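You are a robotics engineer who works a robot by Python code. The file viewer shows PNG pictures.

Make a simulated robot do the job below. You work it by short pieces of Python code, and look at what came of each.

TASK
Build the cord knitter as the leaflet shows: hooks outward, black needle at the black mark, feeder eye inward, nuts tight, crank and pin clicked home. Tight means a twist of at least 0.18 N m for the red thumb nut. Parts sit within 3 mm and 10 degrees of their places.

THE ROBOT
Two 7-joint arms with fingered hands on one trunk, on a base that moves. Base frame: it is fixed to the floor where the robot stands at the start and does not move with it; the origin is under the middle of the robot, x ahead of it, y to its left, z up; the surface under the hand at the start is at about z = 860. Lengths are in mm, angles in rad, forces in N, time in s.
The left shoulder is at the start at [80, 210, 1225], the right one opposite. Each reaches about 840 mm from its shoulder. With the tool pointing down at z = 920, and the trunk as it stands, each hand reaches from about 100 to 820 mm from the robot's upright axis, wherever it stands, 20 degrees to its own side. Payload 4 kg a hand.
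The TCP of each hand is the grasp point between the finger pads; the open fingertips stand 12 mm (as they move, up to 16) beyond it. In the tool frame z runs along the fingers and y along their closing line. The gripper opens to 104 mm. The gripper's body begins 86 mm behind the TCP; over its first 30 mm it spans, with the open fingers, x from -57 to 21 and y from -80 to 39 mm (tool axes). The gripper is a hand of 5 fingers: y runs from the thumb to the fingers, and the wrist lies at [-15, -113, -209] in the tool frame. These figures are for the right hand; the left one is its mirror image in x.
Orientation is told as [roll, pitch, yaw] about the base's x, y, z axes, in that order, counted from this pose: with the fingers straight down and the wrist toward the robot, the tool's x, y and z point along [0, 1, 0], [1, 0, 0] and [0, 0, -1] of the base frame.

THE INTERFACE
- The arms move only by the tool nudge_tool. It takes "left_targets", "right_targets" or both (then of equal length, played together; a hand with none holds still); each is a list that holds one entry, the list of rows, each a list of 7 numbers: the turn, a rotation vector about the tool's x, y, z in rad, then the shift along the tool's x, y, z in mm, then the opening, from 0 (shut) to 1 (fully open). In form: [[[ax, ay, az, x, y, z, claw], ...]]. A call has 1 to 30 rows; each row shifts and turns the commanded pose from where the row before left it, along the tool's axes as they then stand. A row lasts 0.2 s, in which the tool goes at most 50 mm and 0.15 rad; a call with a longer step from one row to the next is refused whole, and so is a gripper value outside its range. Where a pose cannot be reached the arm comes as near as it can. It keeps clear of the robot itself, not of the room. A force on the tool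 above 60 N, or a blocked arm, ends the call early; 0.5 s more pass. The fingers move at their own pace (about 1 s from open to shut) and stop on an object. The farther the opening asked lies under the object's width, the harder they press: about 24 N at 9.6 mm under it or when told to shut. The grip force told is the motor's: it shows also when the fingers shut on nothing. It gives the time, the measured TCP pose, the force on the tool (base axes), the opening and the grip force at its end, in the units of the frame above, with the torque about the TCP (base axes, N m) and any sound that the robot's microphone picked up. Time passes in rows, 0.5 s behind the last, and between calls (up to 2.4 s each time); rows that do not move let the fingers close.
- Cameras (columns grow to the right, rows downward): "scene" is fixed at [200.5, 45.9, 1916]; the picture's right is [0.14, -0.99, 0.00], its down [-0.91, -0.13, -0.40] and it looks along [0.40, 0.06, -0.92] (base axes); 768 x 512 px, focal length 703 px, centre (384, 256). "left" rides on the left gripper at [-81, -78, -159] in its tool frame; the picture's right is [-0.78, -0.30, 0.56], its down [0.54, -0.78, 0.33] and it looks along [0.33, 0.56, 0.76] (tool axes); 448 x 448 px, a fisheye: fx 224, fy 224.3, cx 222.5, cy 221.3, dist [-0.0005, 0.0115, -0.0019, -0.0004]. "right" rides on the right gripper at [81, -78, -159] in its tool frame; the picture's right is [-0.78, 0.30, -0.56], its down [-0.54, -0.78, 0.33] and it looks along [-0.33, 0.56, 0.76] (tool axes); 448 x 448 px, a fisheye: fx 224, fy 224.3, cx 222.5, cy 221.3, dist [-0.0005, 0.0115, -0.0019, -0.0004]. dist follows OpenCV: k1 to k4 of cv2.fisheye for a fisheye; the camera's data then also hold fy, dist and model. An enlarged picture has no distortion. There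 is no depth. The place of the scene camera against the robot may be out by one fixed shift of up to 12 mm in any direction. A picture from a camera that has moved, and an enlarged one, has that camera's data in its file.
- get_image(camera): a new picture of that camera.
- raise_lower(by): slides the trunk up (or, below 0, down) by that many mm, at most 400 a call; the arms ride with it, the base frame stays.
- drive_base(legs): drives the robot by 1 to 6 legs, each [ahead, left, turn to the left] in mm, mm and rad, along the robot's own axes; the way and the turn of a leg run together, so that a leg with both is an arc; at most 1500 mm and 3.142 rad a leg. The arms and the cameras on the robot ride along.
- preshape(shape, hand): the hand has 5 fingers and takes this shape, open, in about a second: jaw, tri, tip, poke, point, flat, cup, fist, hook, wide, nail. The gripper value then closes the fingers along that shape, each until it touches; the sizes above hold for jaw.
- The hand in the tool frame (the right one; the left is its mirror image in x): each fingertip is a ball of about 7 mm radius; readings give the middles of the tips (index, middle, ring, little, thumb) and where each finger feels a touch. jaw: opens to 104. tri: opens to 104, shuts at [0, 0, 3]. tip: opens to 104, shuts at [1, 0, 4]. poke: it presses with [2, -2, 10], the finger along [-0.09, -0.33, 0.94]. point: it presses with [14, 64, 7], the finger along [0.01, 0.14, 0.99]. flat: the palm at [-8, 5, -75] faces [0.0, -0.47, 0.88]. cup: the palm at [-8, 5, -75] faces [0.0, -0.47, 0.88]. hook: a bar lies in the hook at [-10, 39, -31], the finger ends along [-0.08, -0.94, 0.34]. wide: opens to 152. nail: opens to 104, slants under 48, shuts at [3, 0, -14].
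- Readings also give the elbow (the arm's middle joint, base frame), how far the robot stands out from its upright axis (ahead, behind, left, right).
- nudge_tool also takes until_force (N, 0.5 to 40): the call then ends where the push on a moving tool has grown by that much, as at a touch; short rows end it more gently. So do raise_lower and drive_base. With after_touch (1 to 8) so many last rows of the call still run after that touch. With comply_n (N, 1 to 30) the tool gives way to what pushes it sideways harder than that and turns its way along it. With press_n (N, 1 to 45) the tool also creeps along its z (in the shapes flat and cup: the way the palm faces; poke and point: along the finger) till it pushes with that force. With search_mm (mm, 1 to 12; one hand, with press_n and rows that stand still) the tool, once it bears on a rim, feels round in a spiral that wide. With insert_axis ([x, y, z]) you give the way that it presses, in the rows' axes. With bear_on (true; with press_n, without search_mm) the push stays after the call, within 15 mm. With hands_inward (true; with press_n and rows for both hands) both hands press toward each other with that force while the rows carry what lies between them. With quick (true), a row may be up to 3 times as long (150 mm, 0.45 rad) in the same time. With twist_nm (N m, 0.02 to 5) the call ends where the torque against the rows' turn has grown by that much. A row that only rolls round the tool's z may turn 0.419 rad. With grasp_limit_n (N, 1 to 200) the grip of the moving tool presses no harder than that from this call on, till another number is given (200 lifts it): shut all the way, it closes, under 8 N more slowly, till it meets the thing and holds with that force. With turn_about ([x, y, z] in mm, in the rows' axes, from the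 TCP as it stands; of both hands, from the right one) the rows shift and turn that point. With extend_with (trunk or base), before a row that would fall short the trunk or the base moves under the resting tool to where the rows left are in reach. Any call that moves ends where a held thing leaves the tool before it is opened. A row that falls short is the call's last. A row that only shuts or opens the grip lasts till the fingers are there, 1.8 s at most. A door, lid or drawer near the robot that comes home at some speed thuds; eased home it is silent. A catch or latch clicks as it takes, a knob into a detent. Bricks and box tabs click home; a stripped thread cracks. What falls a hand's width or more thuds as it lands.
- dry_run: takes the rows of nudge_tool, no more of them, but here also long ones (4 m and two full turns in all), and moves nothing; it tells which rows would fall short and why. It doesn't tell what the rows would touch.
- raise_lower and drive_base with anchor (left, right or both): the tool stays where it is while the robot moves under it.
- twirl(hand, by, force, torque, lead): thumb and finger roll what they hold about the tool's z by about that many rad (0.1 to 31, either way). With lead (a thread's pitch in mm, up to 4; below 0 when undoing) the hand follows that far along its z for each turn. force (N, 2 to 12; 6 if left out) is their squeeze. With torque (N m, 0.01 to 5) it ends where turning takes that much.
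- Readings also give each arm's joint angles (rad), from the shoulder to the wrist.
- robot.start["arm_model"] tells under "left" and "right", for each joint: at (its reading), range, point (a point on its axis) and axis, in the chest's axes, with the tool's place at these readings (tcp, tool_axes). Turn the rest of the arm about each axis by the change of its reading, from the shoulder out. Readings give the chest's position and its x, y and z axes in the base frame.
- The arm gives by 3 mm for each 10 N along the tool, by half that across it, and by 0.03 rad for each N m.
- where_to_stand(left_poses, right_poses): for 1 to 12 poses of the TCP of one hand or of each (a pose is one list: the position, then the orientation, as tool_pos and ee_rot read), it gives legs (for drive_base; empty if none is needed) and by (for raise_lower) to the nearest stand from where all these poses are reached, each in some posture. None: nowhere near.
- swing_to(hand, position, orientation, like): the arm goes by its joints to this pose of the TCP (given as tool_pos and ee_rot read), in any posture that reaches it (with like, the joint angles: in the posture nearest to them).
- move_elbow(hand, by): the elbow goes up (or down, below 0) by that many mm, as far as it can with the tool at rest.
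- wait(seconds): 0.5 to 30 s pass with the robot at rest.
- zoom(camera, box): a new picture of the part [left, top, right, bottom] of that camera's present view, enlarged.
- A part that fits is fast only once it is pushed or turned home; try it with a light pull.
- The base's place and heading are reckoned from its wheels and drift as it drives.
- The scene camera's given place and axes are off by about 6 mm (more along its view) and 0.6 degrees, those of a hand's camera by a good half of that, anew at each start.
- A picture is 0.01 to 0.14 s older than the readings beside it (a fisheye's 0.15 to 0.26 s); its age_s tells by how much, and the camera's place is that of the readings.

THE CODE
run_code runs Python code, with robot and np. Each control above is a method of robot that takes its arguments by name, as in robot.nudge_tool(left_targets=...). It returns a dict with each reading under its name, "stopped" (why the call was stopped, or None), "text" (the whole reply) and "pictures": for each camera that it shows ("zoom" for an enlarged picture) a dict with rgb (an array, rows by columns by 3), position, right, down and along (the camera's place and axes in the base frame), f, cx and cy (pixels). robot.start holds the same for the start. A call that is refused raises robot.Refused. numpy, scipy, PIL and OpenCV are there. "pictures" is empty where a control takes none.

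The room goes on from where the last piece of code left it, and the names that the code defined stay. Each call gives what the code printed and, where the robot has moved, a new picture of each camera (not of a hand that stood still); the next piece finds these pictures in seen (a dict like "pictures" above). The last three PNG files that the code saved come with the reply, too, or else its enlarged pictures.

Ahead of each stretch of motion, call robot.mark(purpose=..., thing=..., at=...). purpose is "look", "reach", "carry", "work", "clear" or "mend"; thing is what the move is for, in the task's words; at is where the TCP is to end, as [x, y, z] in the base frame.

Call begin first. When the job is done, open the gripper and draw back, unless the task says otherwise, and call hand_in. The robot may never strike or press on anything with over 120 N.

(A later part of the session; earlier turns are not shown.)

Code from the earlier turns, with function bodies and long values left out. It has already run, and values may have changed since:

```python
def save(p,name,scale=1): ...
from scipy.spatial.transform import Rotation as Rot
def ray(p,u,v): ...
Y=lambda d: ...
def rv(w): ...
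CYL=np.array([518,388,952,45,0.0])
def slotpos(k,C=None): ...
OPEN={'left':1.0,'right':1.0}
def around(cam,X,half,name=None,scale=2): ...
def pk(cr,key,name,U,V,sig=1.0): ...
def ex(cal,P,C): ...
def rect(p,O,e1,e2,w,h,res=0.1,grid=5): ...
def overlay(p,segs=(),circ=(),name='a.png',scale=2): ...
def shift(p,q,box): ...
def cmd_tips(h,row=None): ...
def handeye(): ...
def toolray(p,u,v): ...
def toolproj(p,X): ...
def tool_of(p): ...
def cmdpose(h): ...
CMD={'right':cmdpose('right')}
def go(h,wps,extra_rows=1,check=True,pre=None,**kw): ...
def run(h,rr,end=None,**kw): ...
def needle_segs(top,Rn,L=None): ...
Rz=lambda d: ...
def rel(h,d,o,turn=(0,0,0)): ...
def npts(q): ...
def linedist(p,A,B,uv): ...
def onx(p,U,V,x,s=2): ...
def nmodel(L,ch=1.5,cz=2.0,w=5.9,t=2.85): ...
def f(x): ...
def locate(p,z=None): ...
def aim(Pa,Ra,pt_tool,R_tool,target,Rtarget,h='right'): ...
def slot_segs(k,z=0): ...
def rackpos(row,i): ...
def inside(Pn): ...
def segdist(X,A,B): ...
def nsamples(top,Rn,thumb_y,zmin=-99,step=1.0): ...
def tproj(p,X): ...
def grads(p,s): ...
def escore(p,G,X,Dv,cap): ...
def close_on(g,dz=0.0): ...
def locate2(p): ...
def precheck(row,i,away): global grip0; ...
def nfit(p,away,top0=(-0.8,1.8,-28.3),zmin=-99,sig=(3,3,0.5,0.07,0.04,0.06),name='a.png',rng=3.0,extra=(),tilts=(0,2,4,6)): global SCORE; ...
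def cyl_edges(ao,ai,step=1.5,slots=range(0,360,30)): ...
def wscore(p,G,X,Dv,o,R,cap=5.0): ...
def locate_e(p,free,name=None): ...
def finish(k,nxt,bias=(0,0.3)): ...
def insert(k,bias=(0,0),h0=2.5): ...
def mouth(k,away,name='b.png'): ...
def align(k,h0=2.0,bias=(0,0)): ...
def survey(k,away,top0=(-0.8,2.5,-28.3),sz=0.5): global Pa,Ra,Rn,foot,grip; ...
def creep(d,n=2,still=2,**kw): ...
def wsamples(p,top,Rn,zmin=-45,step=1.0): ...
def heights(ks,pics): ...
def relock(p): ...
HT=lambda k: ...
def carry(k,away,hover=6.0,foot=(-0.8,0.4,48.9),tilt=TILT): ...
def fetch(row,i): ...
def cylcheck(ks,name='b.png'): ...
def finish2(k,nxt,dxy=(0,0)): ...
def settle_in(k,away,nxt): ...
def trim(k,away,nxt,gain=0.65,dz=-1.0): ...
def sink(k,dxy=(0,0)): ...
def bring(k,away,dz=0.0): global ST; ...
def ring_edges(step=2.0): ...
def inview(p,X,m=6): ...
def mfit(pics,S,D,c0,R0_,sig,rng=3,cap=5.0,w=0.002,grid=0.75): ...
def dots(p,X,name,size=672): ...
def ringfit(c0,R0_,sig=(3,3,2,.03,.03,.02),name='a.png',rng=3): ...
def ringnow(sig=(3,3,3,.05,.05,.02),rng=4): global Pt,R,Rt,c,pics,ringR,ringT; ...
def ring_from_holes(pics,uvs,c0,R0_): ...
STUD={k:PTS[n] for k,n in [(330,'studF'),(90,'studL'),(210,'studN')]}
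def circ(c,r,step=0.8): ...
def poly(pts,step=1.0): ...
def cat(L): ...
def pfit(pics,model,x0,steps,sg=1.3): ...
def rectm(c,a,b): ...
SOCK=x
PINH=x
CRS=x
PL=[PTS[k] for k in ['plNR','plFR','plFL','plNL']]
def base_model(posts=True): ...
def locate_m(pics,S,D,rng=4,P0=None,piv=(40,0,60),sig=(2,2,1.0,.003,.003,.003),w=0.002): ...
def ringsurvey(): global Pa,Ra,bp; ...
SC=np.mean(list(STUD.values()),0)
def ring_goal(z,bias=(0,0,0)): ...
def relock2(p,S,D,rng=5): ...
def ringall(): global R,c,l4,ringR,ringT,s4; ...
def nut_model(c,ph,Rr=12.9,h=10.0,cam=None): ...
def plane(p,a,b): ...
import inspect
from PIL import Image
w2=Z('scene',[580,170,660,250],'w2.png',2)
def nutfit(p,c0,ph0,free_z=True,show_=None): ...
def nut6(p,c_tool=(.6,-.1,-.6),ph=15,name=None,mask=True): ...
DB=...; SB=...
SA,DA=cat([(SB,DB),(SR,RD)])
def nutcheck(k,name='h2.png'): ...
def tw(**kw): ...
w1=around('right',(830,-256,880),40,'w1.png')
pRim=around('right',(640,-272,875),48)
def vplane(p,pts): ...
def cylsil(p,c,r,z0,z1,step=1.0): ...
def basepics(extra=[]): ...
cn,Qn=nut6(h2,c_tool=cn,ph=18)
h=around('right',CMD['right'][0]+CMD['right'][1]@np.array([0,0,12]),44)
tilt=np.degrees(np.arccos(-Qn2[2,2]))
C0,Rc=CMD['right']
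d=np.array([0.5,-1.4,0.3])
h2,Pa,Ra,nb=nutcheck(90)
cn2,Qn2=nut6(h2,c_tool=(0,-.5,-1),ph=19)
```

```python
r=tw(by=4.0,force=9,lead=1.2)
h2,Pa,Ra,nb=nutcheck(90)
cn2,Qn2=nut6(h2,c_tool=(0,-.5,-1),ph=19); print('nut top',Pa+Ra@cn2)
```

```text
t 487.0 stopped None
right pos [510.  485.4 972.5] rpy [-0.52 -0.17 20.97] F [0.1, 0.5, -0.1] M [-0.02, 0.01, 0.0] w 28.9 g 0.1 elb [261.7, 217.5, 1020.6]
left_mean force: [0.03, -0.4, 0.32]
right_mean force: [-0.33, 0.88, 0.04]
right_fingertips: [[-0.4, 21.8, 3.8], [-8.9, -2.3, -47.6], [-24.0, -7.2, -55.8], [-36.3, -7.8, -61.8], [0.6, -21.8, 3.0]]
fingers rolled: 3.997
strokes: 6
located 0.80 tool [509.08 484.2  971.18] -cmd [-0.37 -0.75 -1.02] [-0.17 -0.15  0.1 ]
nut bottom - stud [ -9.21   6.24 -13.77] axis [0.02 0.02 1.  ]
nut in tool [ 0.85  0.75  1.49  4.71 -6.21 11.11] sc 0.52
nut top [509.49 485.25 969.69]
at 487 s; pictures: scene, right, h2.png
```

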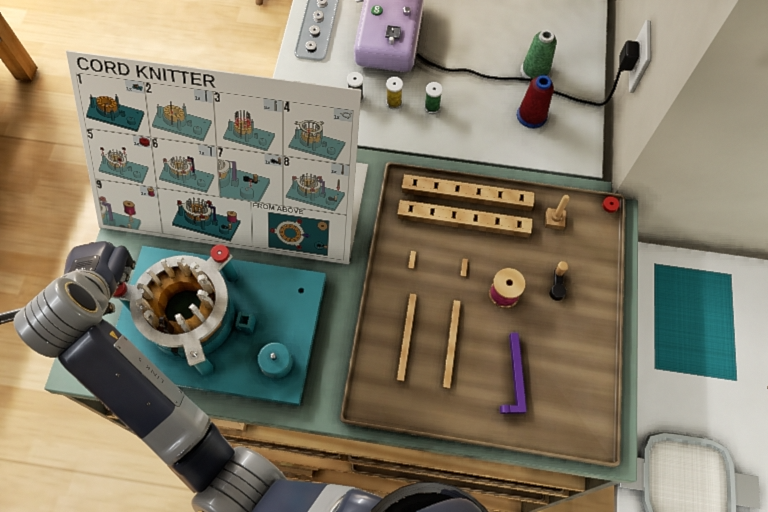

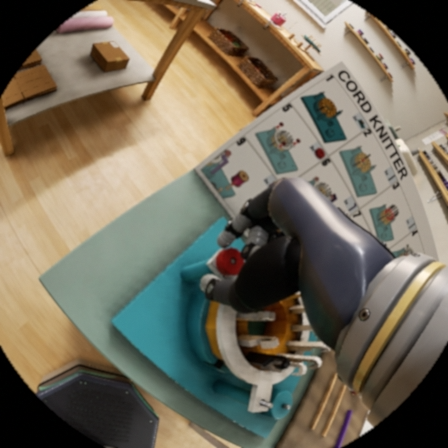

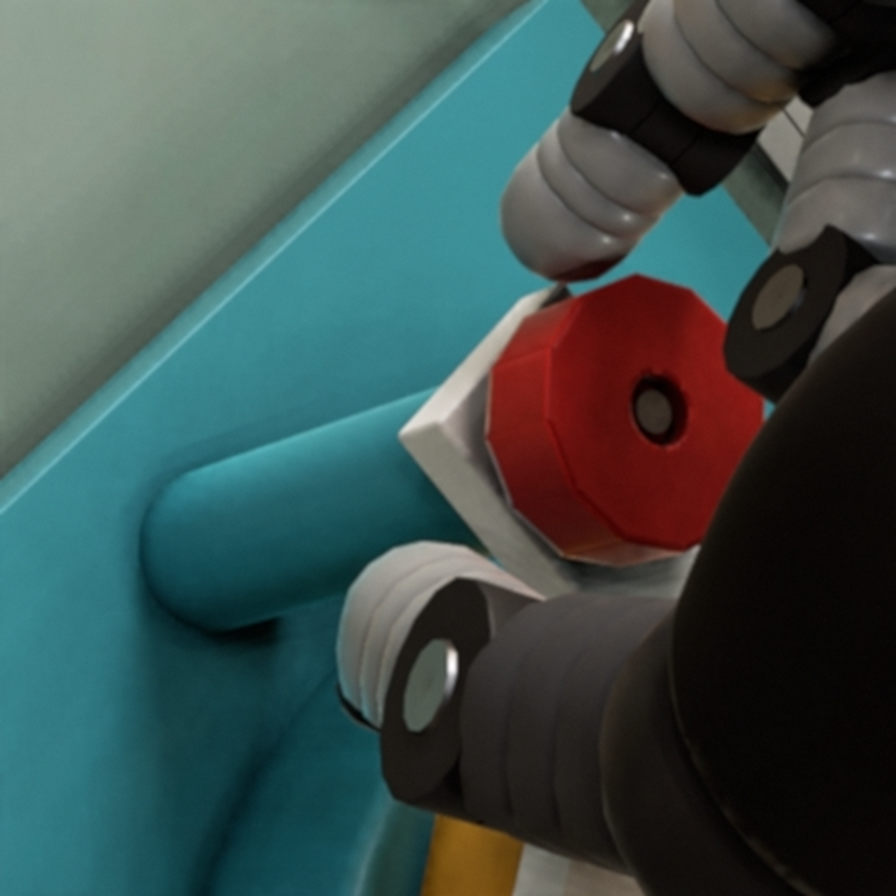

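```python
print(r['text'])
sz=around('scene',np.r_[CYL[:2],960],75,'sz.png',1)
l=around('left',np.r_[CYL[:2],975]+[0,30,0],60,'l.png')
```

```text
t: 487.0
left_tool_pos: [373.9, 640.6, 1142.4]
left_ee_rot: [-0.003, 0.002, 0.526]
left_contact_force: [-0.2, -0.4, 0.5]
left_mean force: [0.03, -0.4, 0.32]
left_moment: [0.01, -0.02, 0.03]
left_gripper_width: 103.8
left_grasp_force: 0.0
left_shape: jaw
left_fingertips: [[-5.6, 58.1, 2.1], [11.4, 58.8, 4.4], [27.8, 59.6, 0.4], [42.4, 56.7, -19.1], [-0.2, -58.8, 2.4]]
left_joint angles: [0.557, 1.161, -0.456, 1.7, 0.614, -2.019, 0.276]
left_elbow: [124.9, 609.9, 1088.8]
right_tool_pos: [510.0, 485.4, 972.5]
right_ee_rot: [-0.009, -0.003, 0.366]
right_contact_force: [0.1, 0.5, -0.1]
right_mean force: [-0.33, 0.88, 0.04]
right_moment: [-0.02, 0.01, 0.0]
right_gripper_width: 28.9
right_grasp_force: 0.1
right_shape: tip
right_fingertips: [[-0.4, 21.8, 3.8], [-8.9, -2.3, -47.6], [-24.0, -7.2, -55.8], [-36.3, -7.8, -61.8], [0.6, -21.8, 3.0]]
right_joint angles: [-0.817, 0.887, 0.323, 1.237, -0.654, -1.534, 0.536]
right_elbow: [261.7, 217.5, 1020.6]
trunk travel left (down, up): [-599.0, 241.0]
robot x, y, heading: [46.9, 143.4, 0.522]
stands out: [620.0, 270.0, 429.0, 300.0]
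chest position: [47.3, 147.4, 1223.6]
chest axes: [[0.8642, 0.5031, -0.0029], [-0.5031, 0.8642, -0.0013], [0.0018, 0.0026, 1.0]]
fingers rolled: 3.997
strokes: 6
at 487 s; pictures: sz.png, l.png
```

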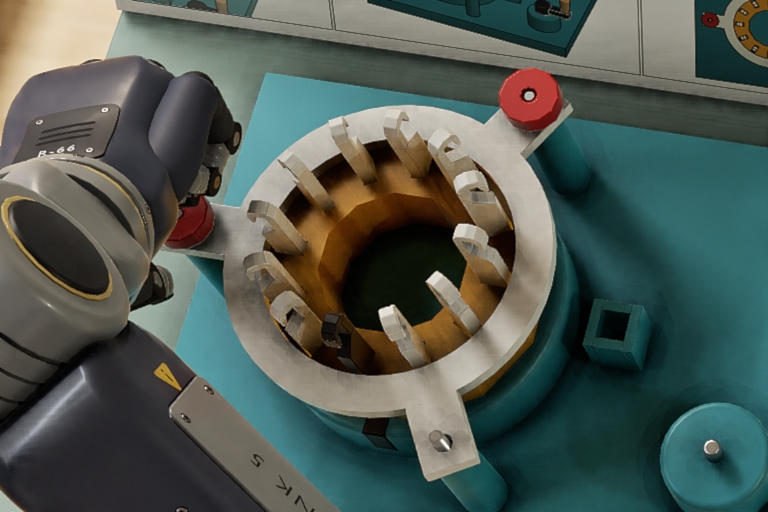

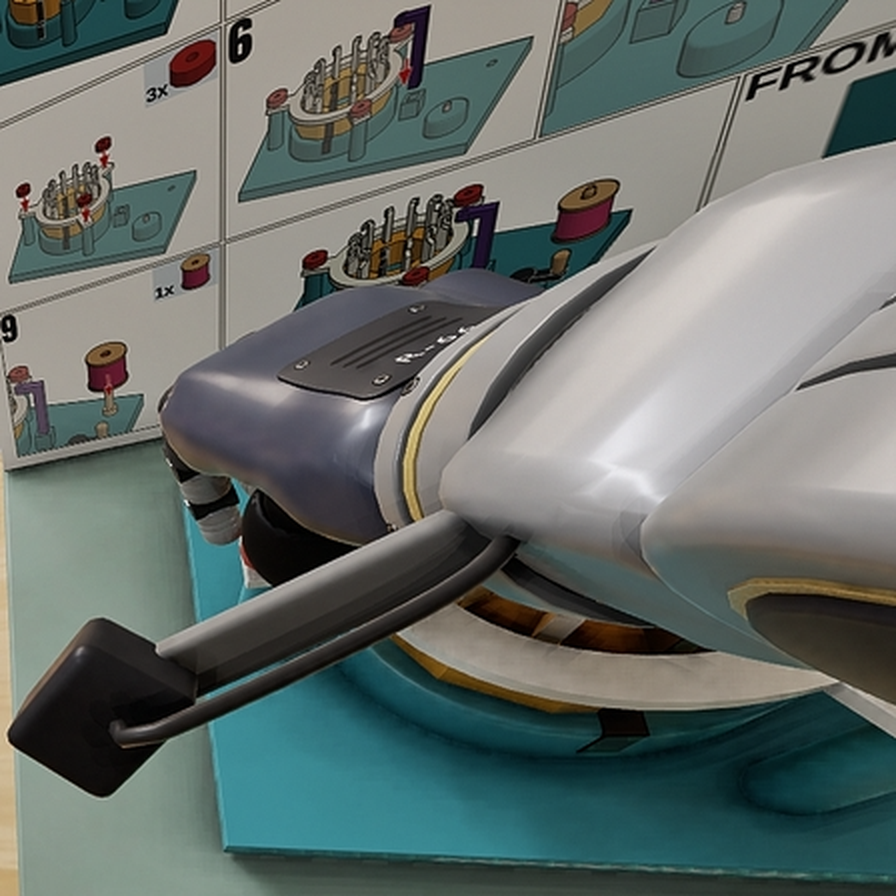

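```python
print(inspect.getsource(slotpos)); print(CYL,SOCK,PINH,CRS,PL)
SA0,DA0=SA.copy(),DA.copy(); CYL0=np.array(CYL,float).copy()
def moved(x,S=None,D=None):
    S=SA0 if S is None else S; D=DA0 if D is None else D
    Q=Rz(x[2]); c=np.r_[CYL0[:2],0]
    return (S-c)@Q.T+c+np.r_[x[:2],0], D@Q.T
zs=[around('scene',X,40) for X in [(540,400,940),(520,270,900),(470,330,930),(600,260,890)]]
x,sc=pfit(zs,moved,[0,-2.5,0],[1,1,.5],sg=5); x,sc=pfit(zs,moved,x,[.3,.3,.2],sg=2); print('base now',x,sc)
xb=x
# same fit on an older scene picture for reference
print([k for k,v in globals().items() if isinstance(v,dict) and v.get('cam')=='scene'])
Image.fromarray(np.vstack([np.hstack([dots(p,moved(x)[0],None,480) for p in zs[:2]]),np.hstack([dots(p,moved(x)[0],None,480) for p in zs[2:]])])).save('d.png')
```

```text
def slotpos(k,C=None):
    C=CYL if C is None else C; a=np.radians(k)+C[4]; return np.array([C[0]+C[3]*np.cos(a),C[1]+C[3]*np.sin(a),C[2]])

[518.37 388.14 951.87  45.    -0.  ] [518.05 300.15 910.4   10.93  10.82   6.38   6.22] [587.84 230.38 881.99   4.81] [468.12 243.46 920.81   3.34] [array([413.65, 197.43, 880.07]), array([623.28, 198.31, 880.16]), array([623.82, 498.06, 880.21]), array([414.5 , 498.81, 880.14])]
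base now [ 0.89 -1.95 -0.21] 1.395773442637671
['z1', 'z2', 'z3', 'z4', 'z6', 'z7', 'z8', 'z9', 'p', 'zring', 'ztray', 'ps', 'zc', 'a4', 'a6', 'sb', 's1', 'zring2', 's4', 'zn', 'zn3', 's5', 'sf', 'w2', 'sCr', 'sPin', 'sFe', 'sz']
at 487 s; pictures: d.png
```

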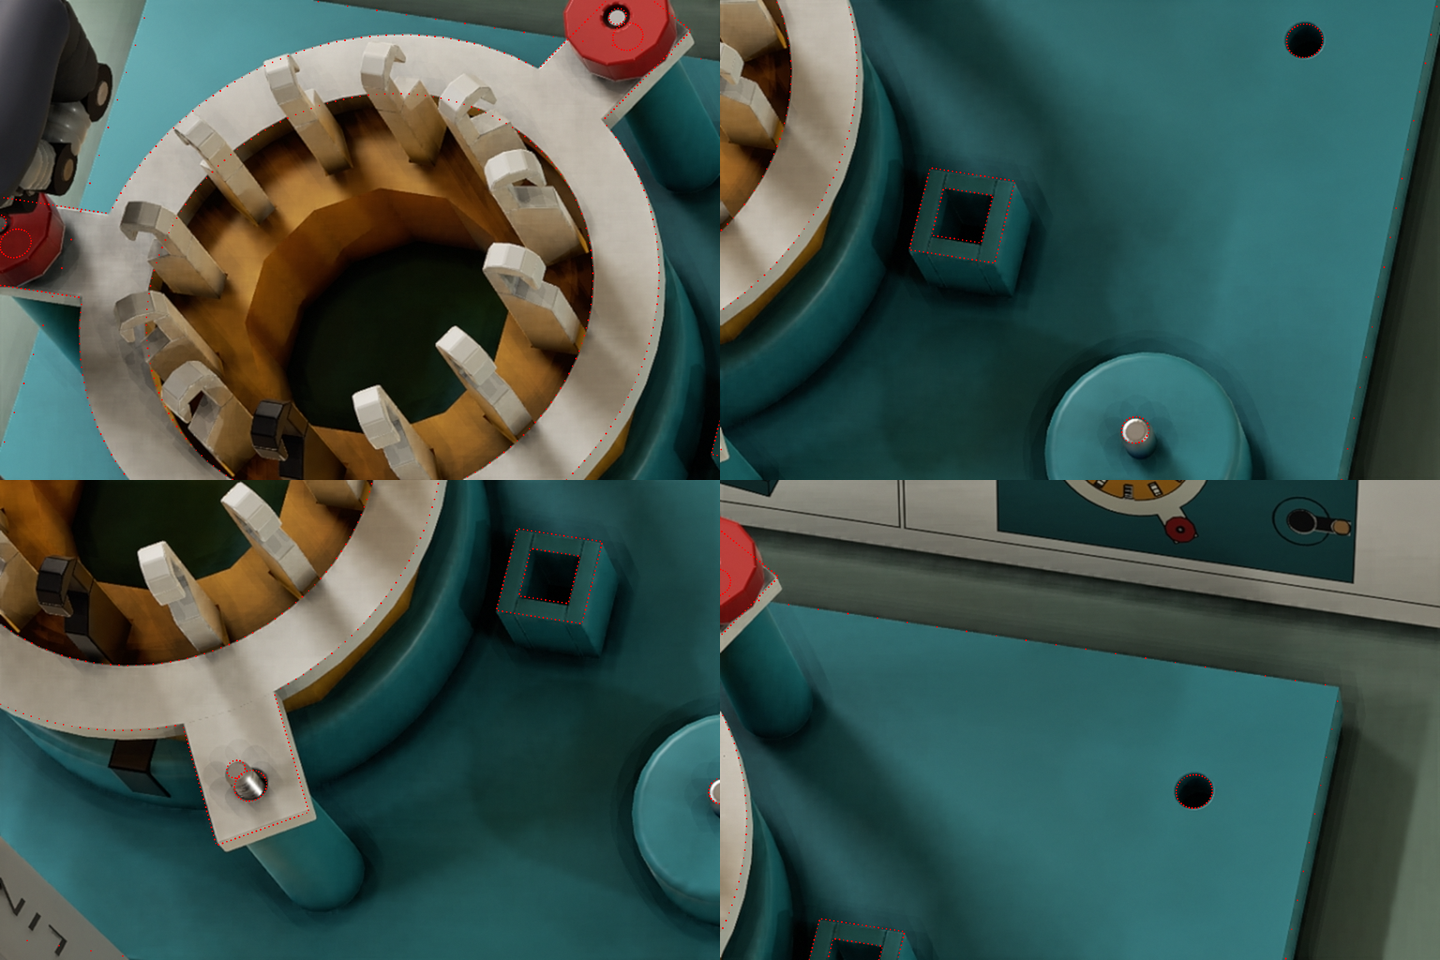

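```python
def shift_map(x):
    global SA,DA,CYL,SOCK,PINH,CRS,PL,SC,SA0,DA0,CYL0,SB,DB
    f=lambda p:moved(x,np.array([p[:3]],float),np.zeros((1,3)))[0][0]
    SA,DA=moved(x); SB,DB=moved(x,SB,DB)
    for k in STUD: STUD[k]=f(STUD[k])
    SOCK=np.r_[f(SOCK),SOCK[3:]]; PINH=np.r_[f(PINH),PINH[3:]]; CRS=np.r_[f(CRS),CRS[3:]]; PL=[f(p) for p in PL]; SC=f(SC)
    CYL=np.r_[f(CYL),CYL[3],CYL[4]+np.radians(x[2])]
    SA0,DA0,CYL0=SA.copy(),DA.copy(),CYL.copy()
shift_map(xb); print(CYL,STUD,SOCK,PINH,CRS)
sz=around('scene',np.r_[CYL[:2],975],48)
hh=heights(range(0,360,30),[sz]); print([round(HT(k),1) for k in range(0,360,30)])
BP=[np.r_[CYL[:2],960],STUD[210]+[20,20,-15],(450,460,890)]
h2,Pa,Ra,nb=nutcheck(90)
ct=Ra.T@(np.r_[STUD[90][:2],973.6]-Pa); print('stud in tool',ct)
cn2,Qn2=nut6(h2,c_tool=ct,ph=19,mask=False,name='d.png'); print('nut top',Pa+Ra@cn2)
```

```text
[519.26 386.2  951.87  45.    -0.01] {330: array([595.28, 341.79, 972.8 ]), 90: array([519.82, 474.25, 972.8 ]), 210: array([443.  , 342.81, 972.8 ])} [518.62 298.2  910.4   10.93  10.82   6.38   6.22] [588.15 228.17 881.99   4.81] [468.47 241.7  920.81   3.34]
0 height 52.0 lean deg [ 0.   -0.43] score 1.22
30 height 48.9 lean deg [-0. -0.] score 1.36
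60 height 46.5 lean deg [0. 0.] score 1.50
90 height 46.1 lean deg [ 0. -0.] score 1.45
120 height 48.7 lean deg [ 0.   -0.88] score 1.28
150 height 51.1 lean deg [ 0.79 -0.85] score 1.32
180 height 49.5 lean deg [-0.86  0.  ] score 0.84
210 height 53.6 lean deg [ 0.   -0.72] score 1.68
240 height 54.7 lean deg [0. 0.] score 1.78
270 height 55.2 lean deg [-0.77  0.  ] score 1.66
300 height 56.1 lean deg [ 0.   -0.73] score 1.66
330 height 53.6 lean deg [-0.  0.] score 1.41
[np.float64(52.0), np.float64(49.5), np.float64(47.7), np.float64(47.0), np.float64(47.7), np.float64(49.5), np.float64(52.0), np.float64(54.5), np.float64(56.3), np.float64(57.0), np.float64(56.3), np.float64(54.5)]
located 0.84 tool [509.42 484.58 972.98] -cmd [-0.03 -0.37  0.78] [-0.17 -0.03  0.09]
nut bottom - stud [-10.11   8.56 -11.98] axis [0.02 0.02 1.  ]
stud in tool [-13.35   6.06  -0.52]
nut in tool [-12.98   5.9   -0.69   0.18   2.1   32.21] sc 1.14
nut top [519.54 474.54 973.77]
at 487 s; pictures: h2.png, d.png
```

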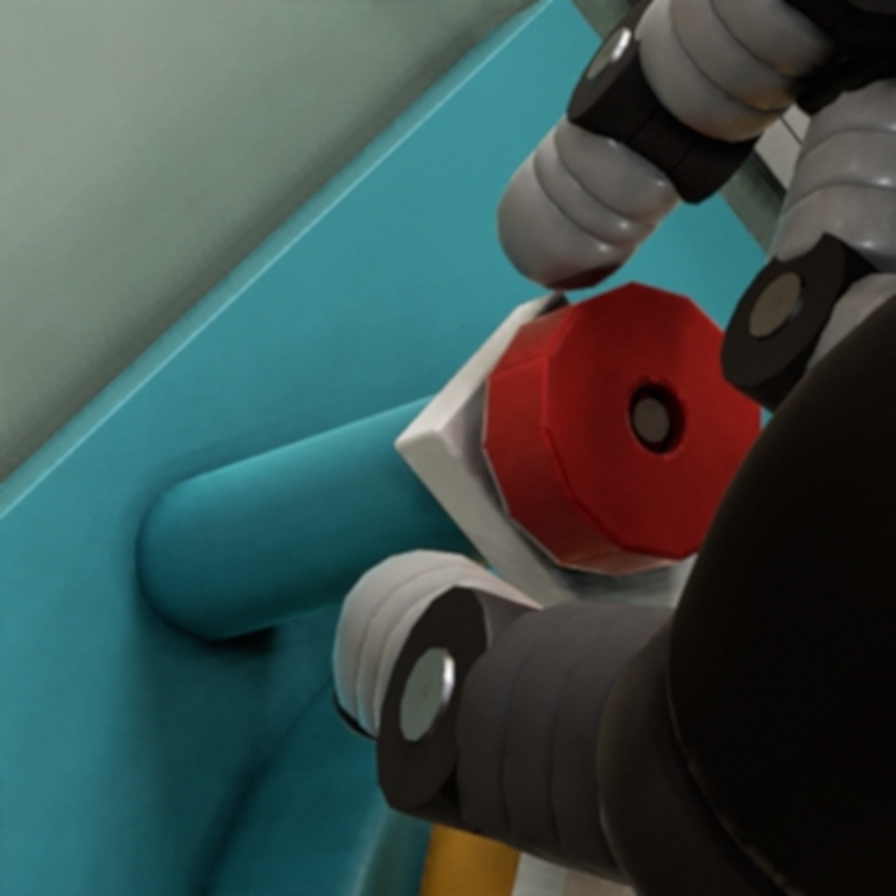

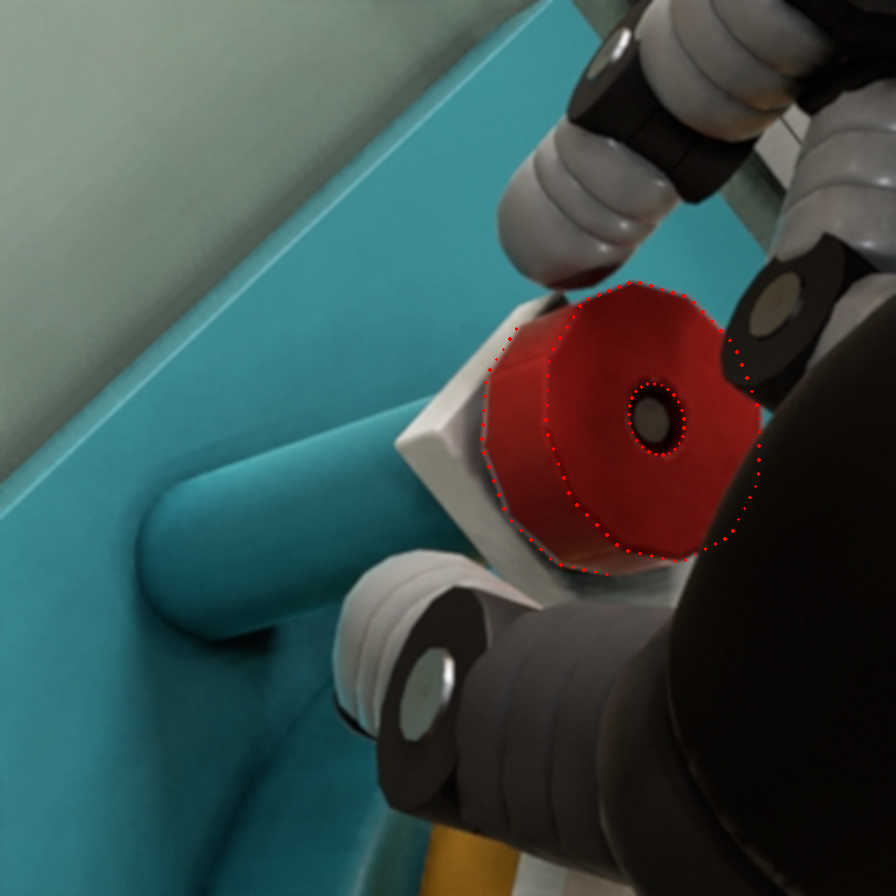

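```python
OPEN['right']=0.28
C0,Rc=CMD['right']; R=Y(37)
Pn=np.array([519.7,474.4,973.2])-R@np.array([0,-.6,0])
robot.mark(purpose='work',thing='red thumb nut',at=[float(v) for v in Pn])
r=go('right',[(C0+(Pn-C0)*.5,Y(28),.39),(Pn,R,.35)],pre=[.36],extra_rows=2,n=5,until_force=4)
h2,Pa,Ra,nb=nutcheck(90)
cn2,Qn2=nut6(h2,c_tool=(0,-.5,-.5),ph=15,mask=False); print('nut top',Pa+Ra@cn2)
```

```text
t 489.0 stopped None
right pos [521.8 473.7 973.1] rpy [-0.11 -0.06 37.13] F [-0.6, -0.3, -0.3] M [0.01, -0.01, -0.01] w 37.1 g 0.0 elb [277.0, 204.6, 1011.6]
 rows 8 cmd [519.95 474.7  973.  ] meas-cmd [ 1.85 -1.    0.1 ] [-0.09 -0.14  0.14] tips [0.2, 24.9, 3.9] [-0.1, -26.3, 2.3]
  > right_mean force: [-0.24, 0.12, -0.2]
located 1.06 tool [520.37 473.91 973.45] -cmd [ 0.42 -0.79  0.45] [0.11 0.   0.03]
nut bottom - stud [  1.25  -1.86 -11.52] axis [0.02 0.01 1.  ]
nut in tool [ 1.07 -0.62 -0.9   2.2   0.57 17.88] sc 1.57
nut top [519.23 474.39 974.35]
at 489 s; pictures: scene, right, h2.png
```

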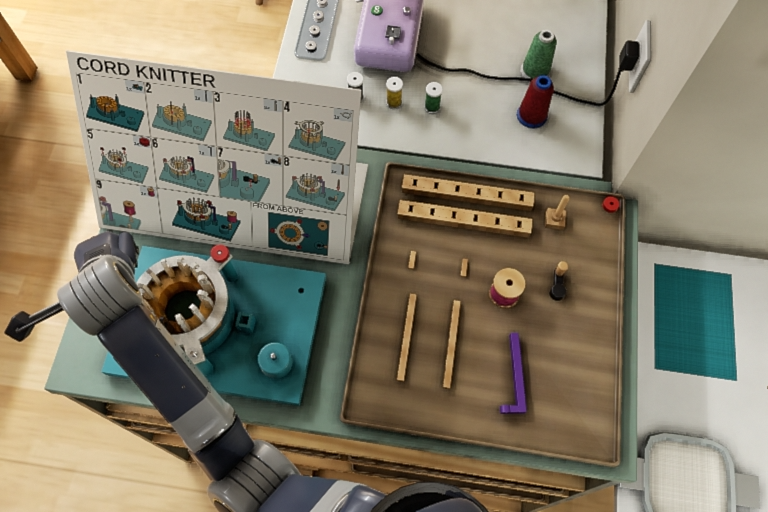

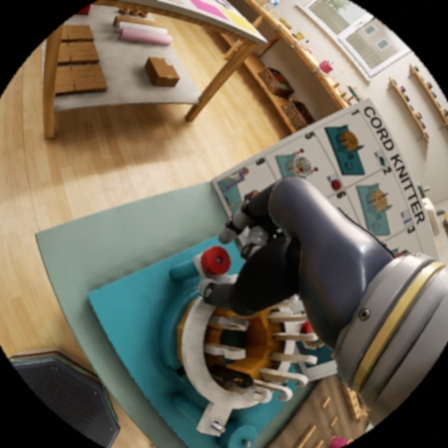

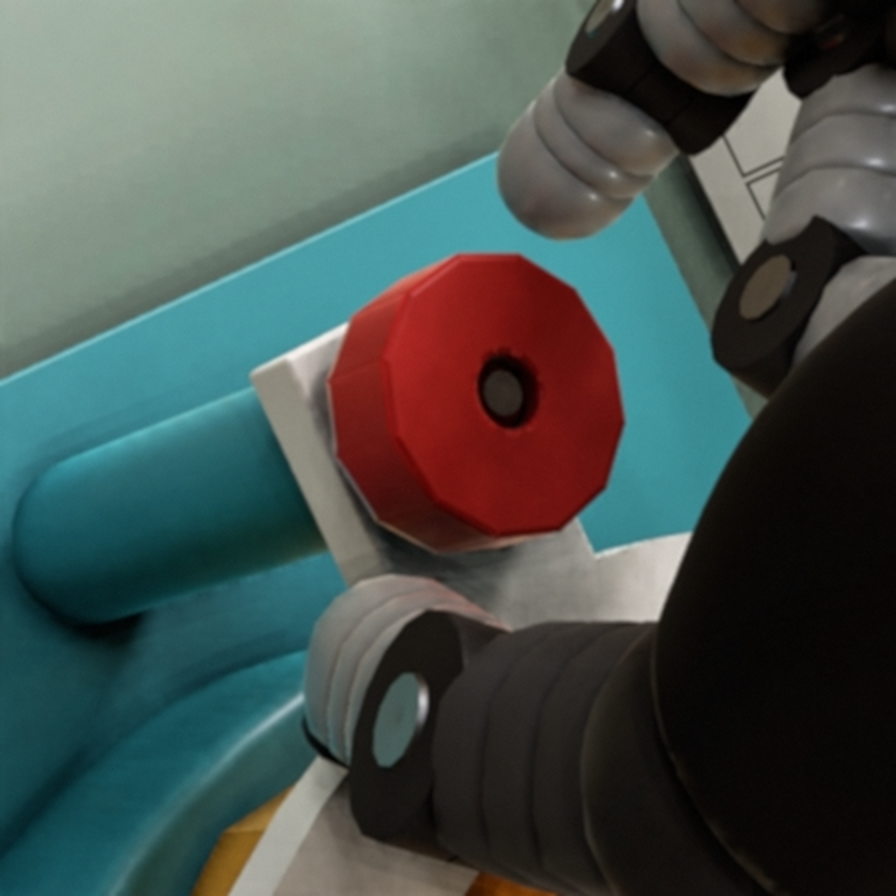

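```python
r=run('right',[rel('right',(0,0,0),0.0)]*6,end=CMD['right'],grasp_limit_n=15)
r=run('right',[[0,0,0.04,0,0,0,0]]*19,twist_nm=0.25,turn_about=[0.7,-0.4,0])
h3=around('right',CMD['right'][0]+CMD['right'][1]@np.array([0,0,12]),44,'h3.png')
cn3,Qn3=nut6(h3,c_tool=(0.5,-.5,-.5),ph=21)
```

```text
t 491.4 stopped None
right pos [518.5 473.9 972.9] rpy [-0.11 -0.06 37.13] F [0.0, -0.7, 0.1] M [0.01, -0.02, 0.04] w 18.3 g 14.5 elb [277.0, 204.6, 1011.6]
 rows 6 cmd [519.95 474.7  973.  ] meas-cmd [-1.45 -0.8  -0.1 ] [-0.09 -0.14  0.14] tips [0.2, 16.0, 4.1] [-1.2, -19.3, 2.8]
  > right_mean force: [-0.28, -0.18, 0.24]
  > right_touch: [[-0.3, 11.9, 4.8], -, -, -, [0.4, -12.7, 2.7]]
t 495.1 stopped stopped in row 11 (right hand): the torque grew by the amount asked; the commanded pose is now the measured one
right pos [518.7 473.8 972.9] rpy [-0.34 -0.11 15.93] F [1.6, 0.4, 0.4] M [-0.02, -0.01, 0.25] w 18.6 g 15.2 elb [268.8, 222.2, 1018.6]
 rows 19 cmd [520.15 474.55 973.  ] meas-cmd [-1.45 -0.75 -0.1 ] [-0.11  0.01  0.61] tips [1.4, 15.9, 4.4] [-1.8, -18.5, 2.5]
  > right_touch: [[0.2, 11.8, 4.6], -, -, -, [0.1, -13.3, 2.8]]
  > stopped in row 11 (right hand): the torque grew by the amount asked; the commanded pose is now the measured one
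nut in tool [ 0.5  -0.89 -1.1   1.75 -1.   22.59] sc 1.55
at 495 s; pictures: scene, right, h3.png
```

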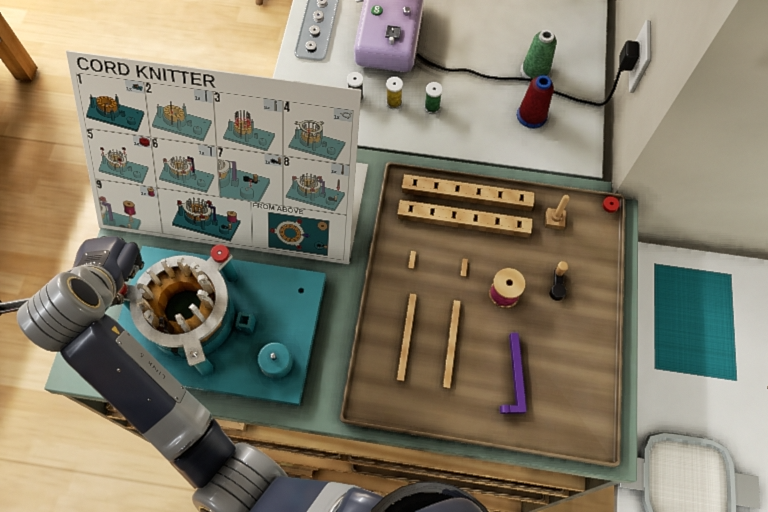

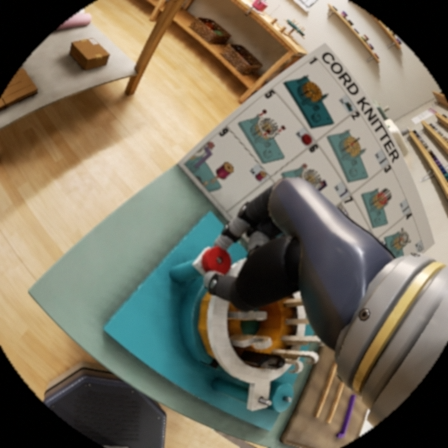

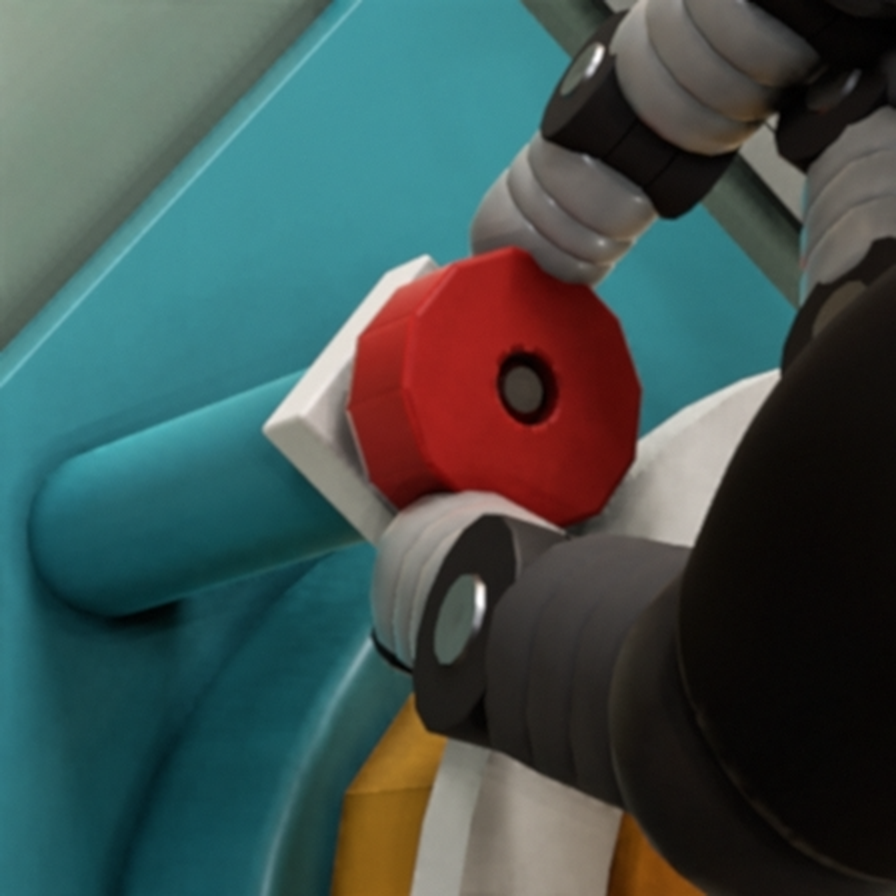

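```python
def lineplane(p,a,b):
    o,d1=ray(p,a[0]/2,a[1]/2); o,d2=ray(p,b[0]/2,b[1]/2); n=np.cross(d1,d2); n/=np.linalg.norm(n); return n,n@o
# show strips: far rim on trial planes, from the scene and from the hand camera
ims=[]
for z in (866,872,878):
    row=[rect(p,(835,-215,z),(0,-1,0),(1,0,0),50,40,res=0.1,grid=5) for p in (w2,w1)]
    ims.append(np.hstack(row))
Image.fromarray(np.vstack(ims)).save('d.png')
save(pRim,'pRim.png',2)
```

```text
at 495 s; pictures: d.png, pRim.png
```

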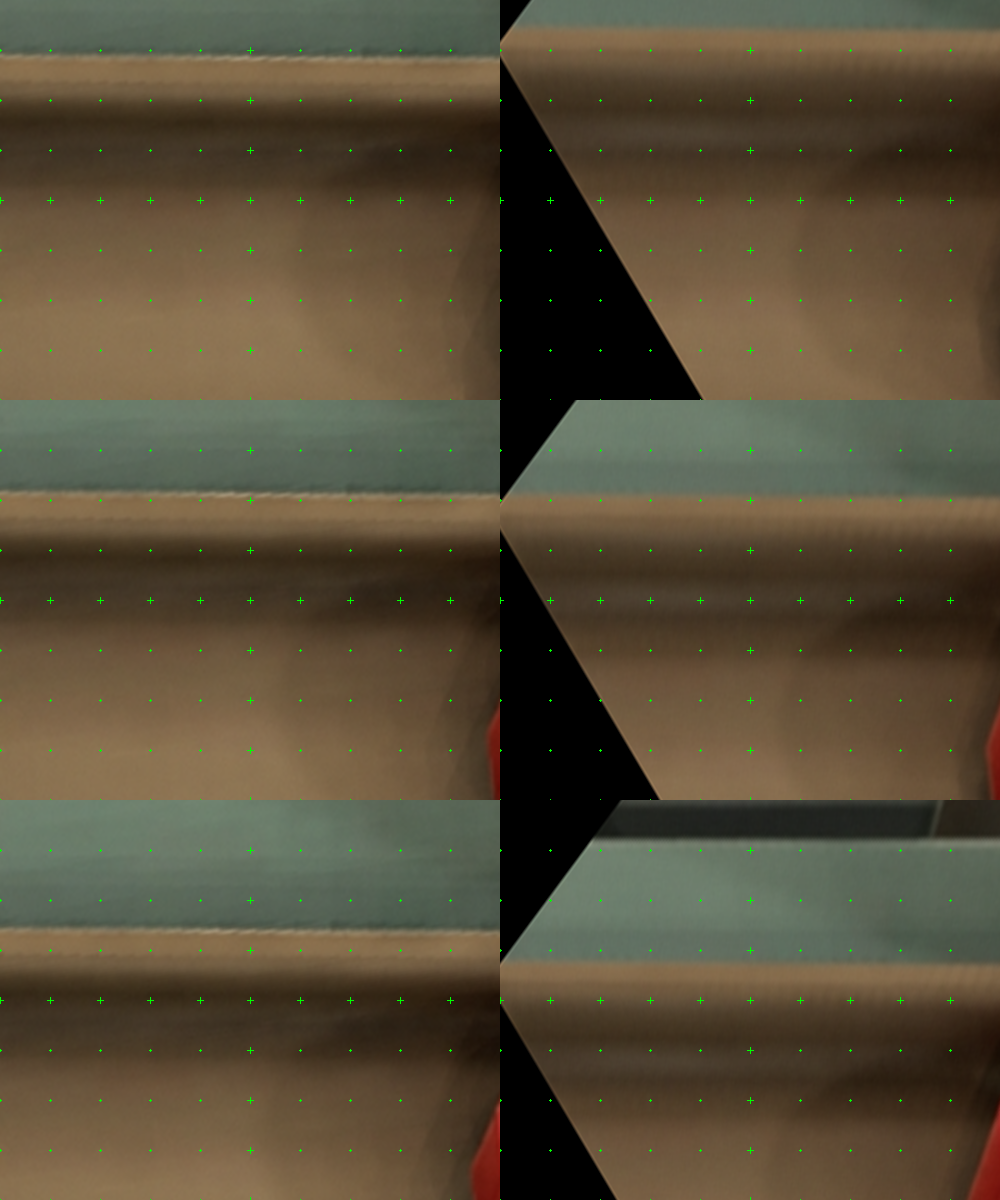

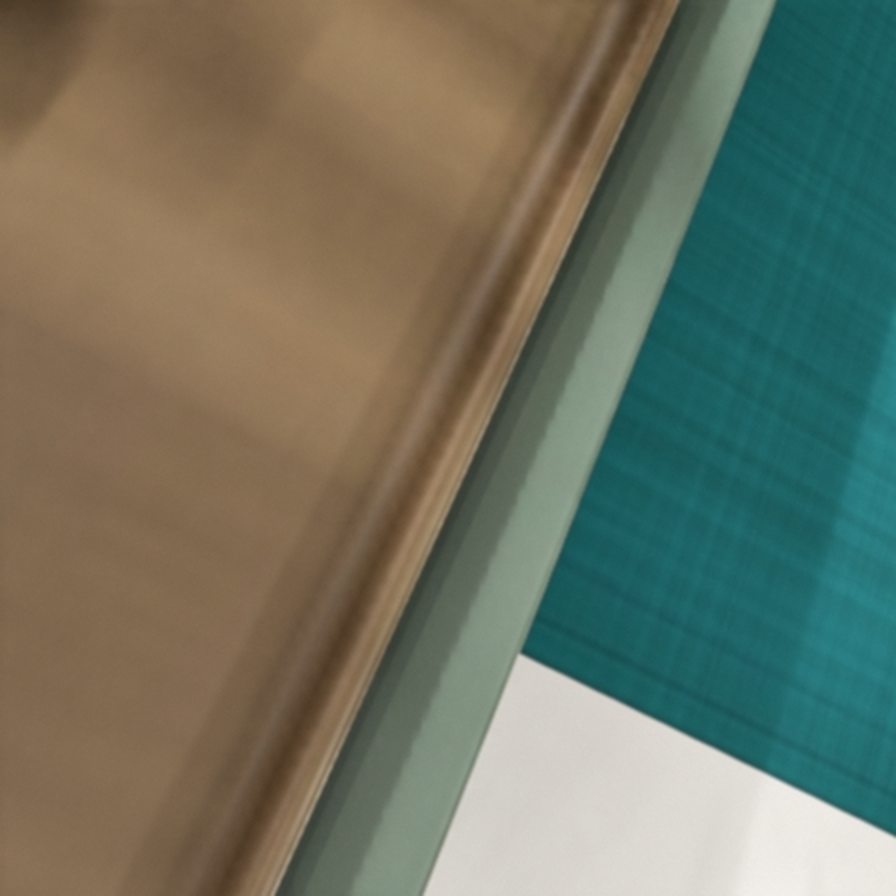

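```python
import types
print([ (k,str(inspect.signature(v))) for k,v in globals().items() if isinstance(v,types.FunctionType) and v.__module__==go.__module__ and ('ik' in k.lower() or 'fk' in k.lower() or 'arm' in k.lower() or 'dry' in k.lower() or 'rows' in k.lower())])
def YL(psi,al): return Y(psi)@rv([0,-np.radians(al),0])
def drypath(wps,h='right'):
    P,R=CMD[h]; rows=[]
    for Q,S in wps:
        rows.append([*Rot.from_matrix(R.T@S).as_rotvec(),*(R.T@(np.array(Q,float)-P)),.3]); P,R=np.array(Q,float),S
    d=robot.dry_run(**{h+'_targets':[[[float(v) for v in x] for x in rows]]}); print(d['text']); return d
N1=np.array([821.3,-252.3,879.3])
up=(CMD['right'][0]+[0,0,75],CMD['right'][1])
pick=[up,((700,-100,1050),YL(35,20)),(N1+YL(48,36)@[0,0,-60],YL(48,36)),(N1,YL(48,36))]
drypath(pick)
for psi in (-30,-60,120,150):
    print('---',psi)
    drypath(pick+[(N1+YL(48,36)@[0,0,-100],YL(48,36)),((560,60,1050),YL((48+psi)/2,36)),(STUD[210]+[0,0,40],YL(psi,36)),(STUD[210],YL(psi,36)),(STUD[210],Y(psi)),(STUD[210],Y(psi-50))])
```

```text
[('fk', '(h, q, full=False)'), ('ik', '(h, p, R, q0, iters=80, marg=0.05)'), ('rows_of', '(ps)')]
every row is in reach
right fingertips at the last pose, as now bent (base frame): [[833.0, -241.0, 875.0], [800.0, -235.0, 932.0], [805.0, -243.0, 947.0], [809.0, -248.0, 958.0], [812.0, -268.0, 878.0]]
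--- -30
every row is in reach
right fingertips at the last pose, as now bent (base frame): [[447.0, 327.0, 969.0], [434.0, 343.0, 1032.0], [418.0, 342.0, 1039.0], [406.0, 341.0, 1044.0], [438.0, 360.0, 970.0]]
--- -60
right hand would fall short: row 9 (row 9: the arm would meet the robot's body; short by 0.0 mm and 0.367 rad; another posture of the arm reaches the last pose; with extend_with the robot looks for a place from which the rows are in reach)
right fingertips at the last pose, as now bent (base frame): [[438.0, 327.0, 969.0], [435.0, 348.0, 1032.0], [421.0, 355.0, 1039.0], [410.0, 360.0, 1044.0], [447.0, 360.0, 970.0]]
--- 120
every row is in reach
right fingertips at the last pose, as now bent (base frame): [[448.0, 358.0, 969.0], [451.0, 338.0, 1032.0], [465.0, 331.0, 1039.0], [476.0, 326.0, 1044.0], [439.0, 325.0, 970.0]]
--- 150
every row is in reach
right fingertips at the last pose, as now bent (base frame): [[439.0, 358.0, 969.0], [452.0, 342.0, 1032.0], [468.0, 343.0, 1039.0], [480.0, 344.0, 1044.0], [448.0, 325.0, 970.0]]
at 495 s; pictures: scene
```

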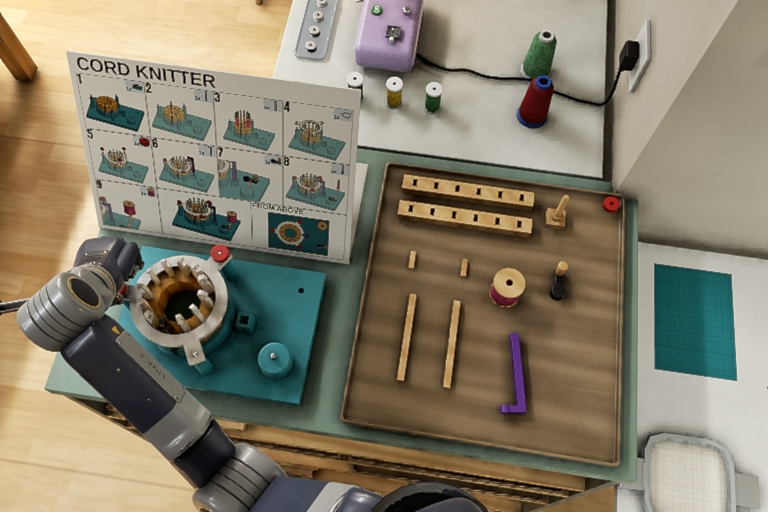

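```python
C0,Rc=CMD['right']; Rc=Y(15.5)
robot.mark(purpose='clear',thing='red thumb nut',at=[float(C0[0]),float(C0[1]+4),1013.])
r=go('right',[(C0+[0,4,40],Rc,.36)],pre=[.30,.36],extra_rows=0,n=2,ease=False)
RN=YL(48,36); G1=N1+[0,0,-2.6]-RN@np.array([0.1,-.6,3.5])
print(G1)
robot.mark(purpose='reach',thing='red thumb nut',at=[float(v) for v in G1])
r=go('right',[(np.array([535,440,1048.]),Y(18),.36),(np.array([690,-80,1045.]),YL(36,20),.34),(G1+RN@np.array([-12,-14,-120]),YL(46,34),.32),(G1+RN@np.array([0,0,-45]),RN,.32)],extra_rows=3)
m1=around('right',N1,36,'m1.png')
x=nutfit(m1,N1,-9.2)
sW=around('scene',(815,-235,930),45,'sW.png',2)
```

```text
t 497.4 stopped None
right pos [ 522.2  478.3 1012.5] rpy [-0.4  -0.06 15.41] F [0.3, 0.9, 0.3] M [-0.02, 0.01, 0.03] w 35.6 g 0.0 elb [276.6, 233.6, 1042.8]
 rows 4 cmd [ 520.15  478.55 1013.  ] meas-cmd [ 2.05 -0.25 -0.5 ] [-0.37 -0.16 -0.09] tips [-0.7, 25.3, 4.7] [0.0, -26.9, 3.3]
[ 820.23 -250.53  879.59]
t 502.8 stopped None
right pos [ 799.4 -232.6  917.2] rpy [-35.87  -0.11  47.9 ] F [0.2, -0.7, 0.2] M [-0.05, 0.0, -0.02] w 33.0 g 0.0 elb [442.4, -30.7, 1026.6]
 rows 24 cmd [ 800.58 -232.83  916.  ] meas-cmd [-1.18  0.23  1.2 ] [ 0.17  0.02 -0.1 ] tips [0.0, 23.7, 4.1] [0.2, -25.0, 3.4]
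  > right_mean force: [0.11, 0.07, -0.07]
nut [ 818.49 -252.8   879.62   -8.64] sc 1.44 tool [-1.03 -1.82 45.29] P [ 799.38 -233.09  915.7 ]
at 503 s; pictures: scene, right, m1.png, sW.png
```

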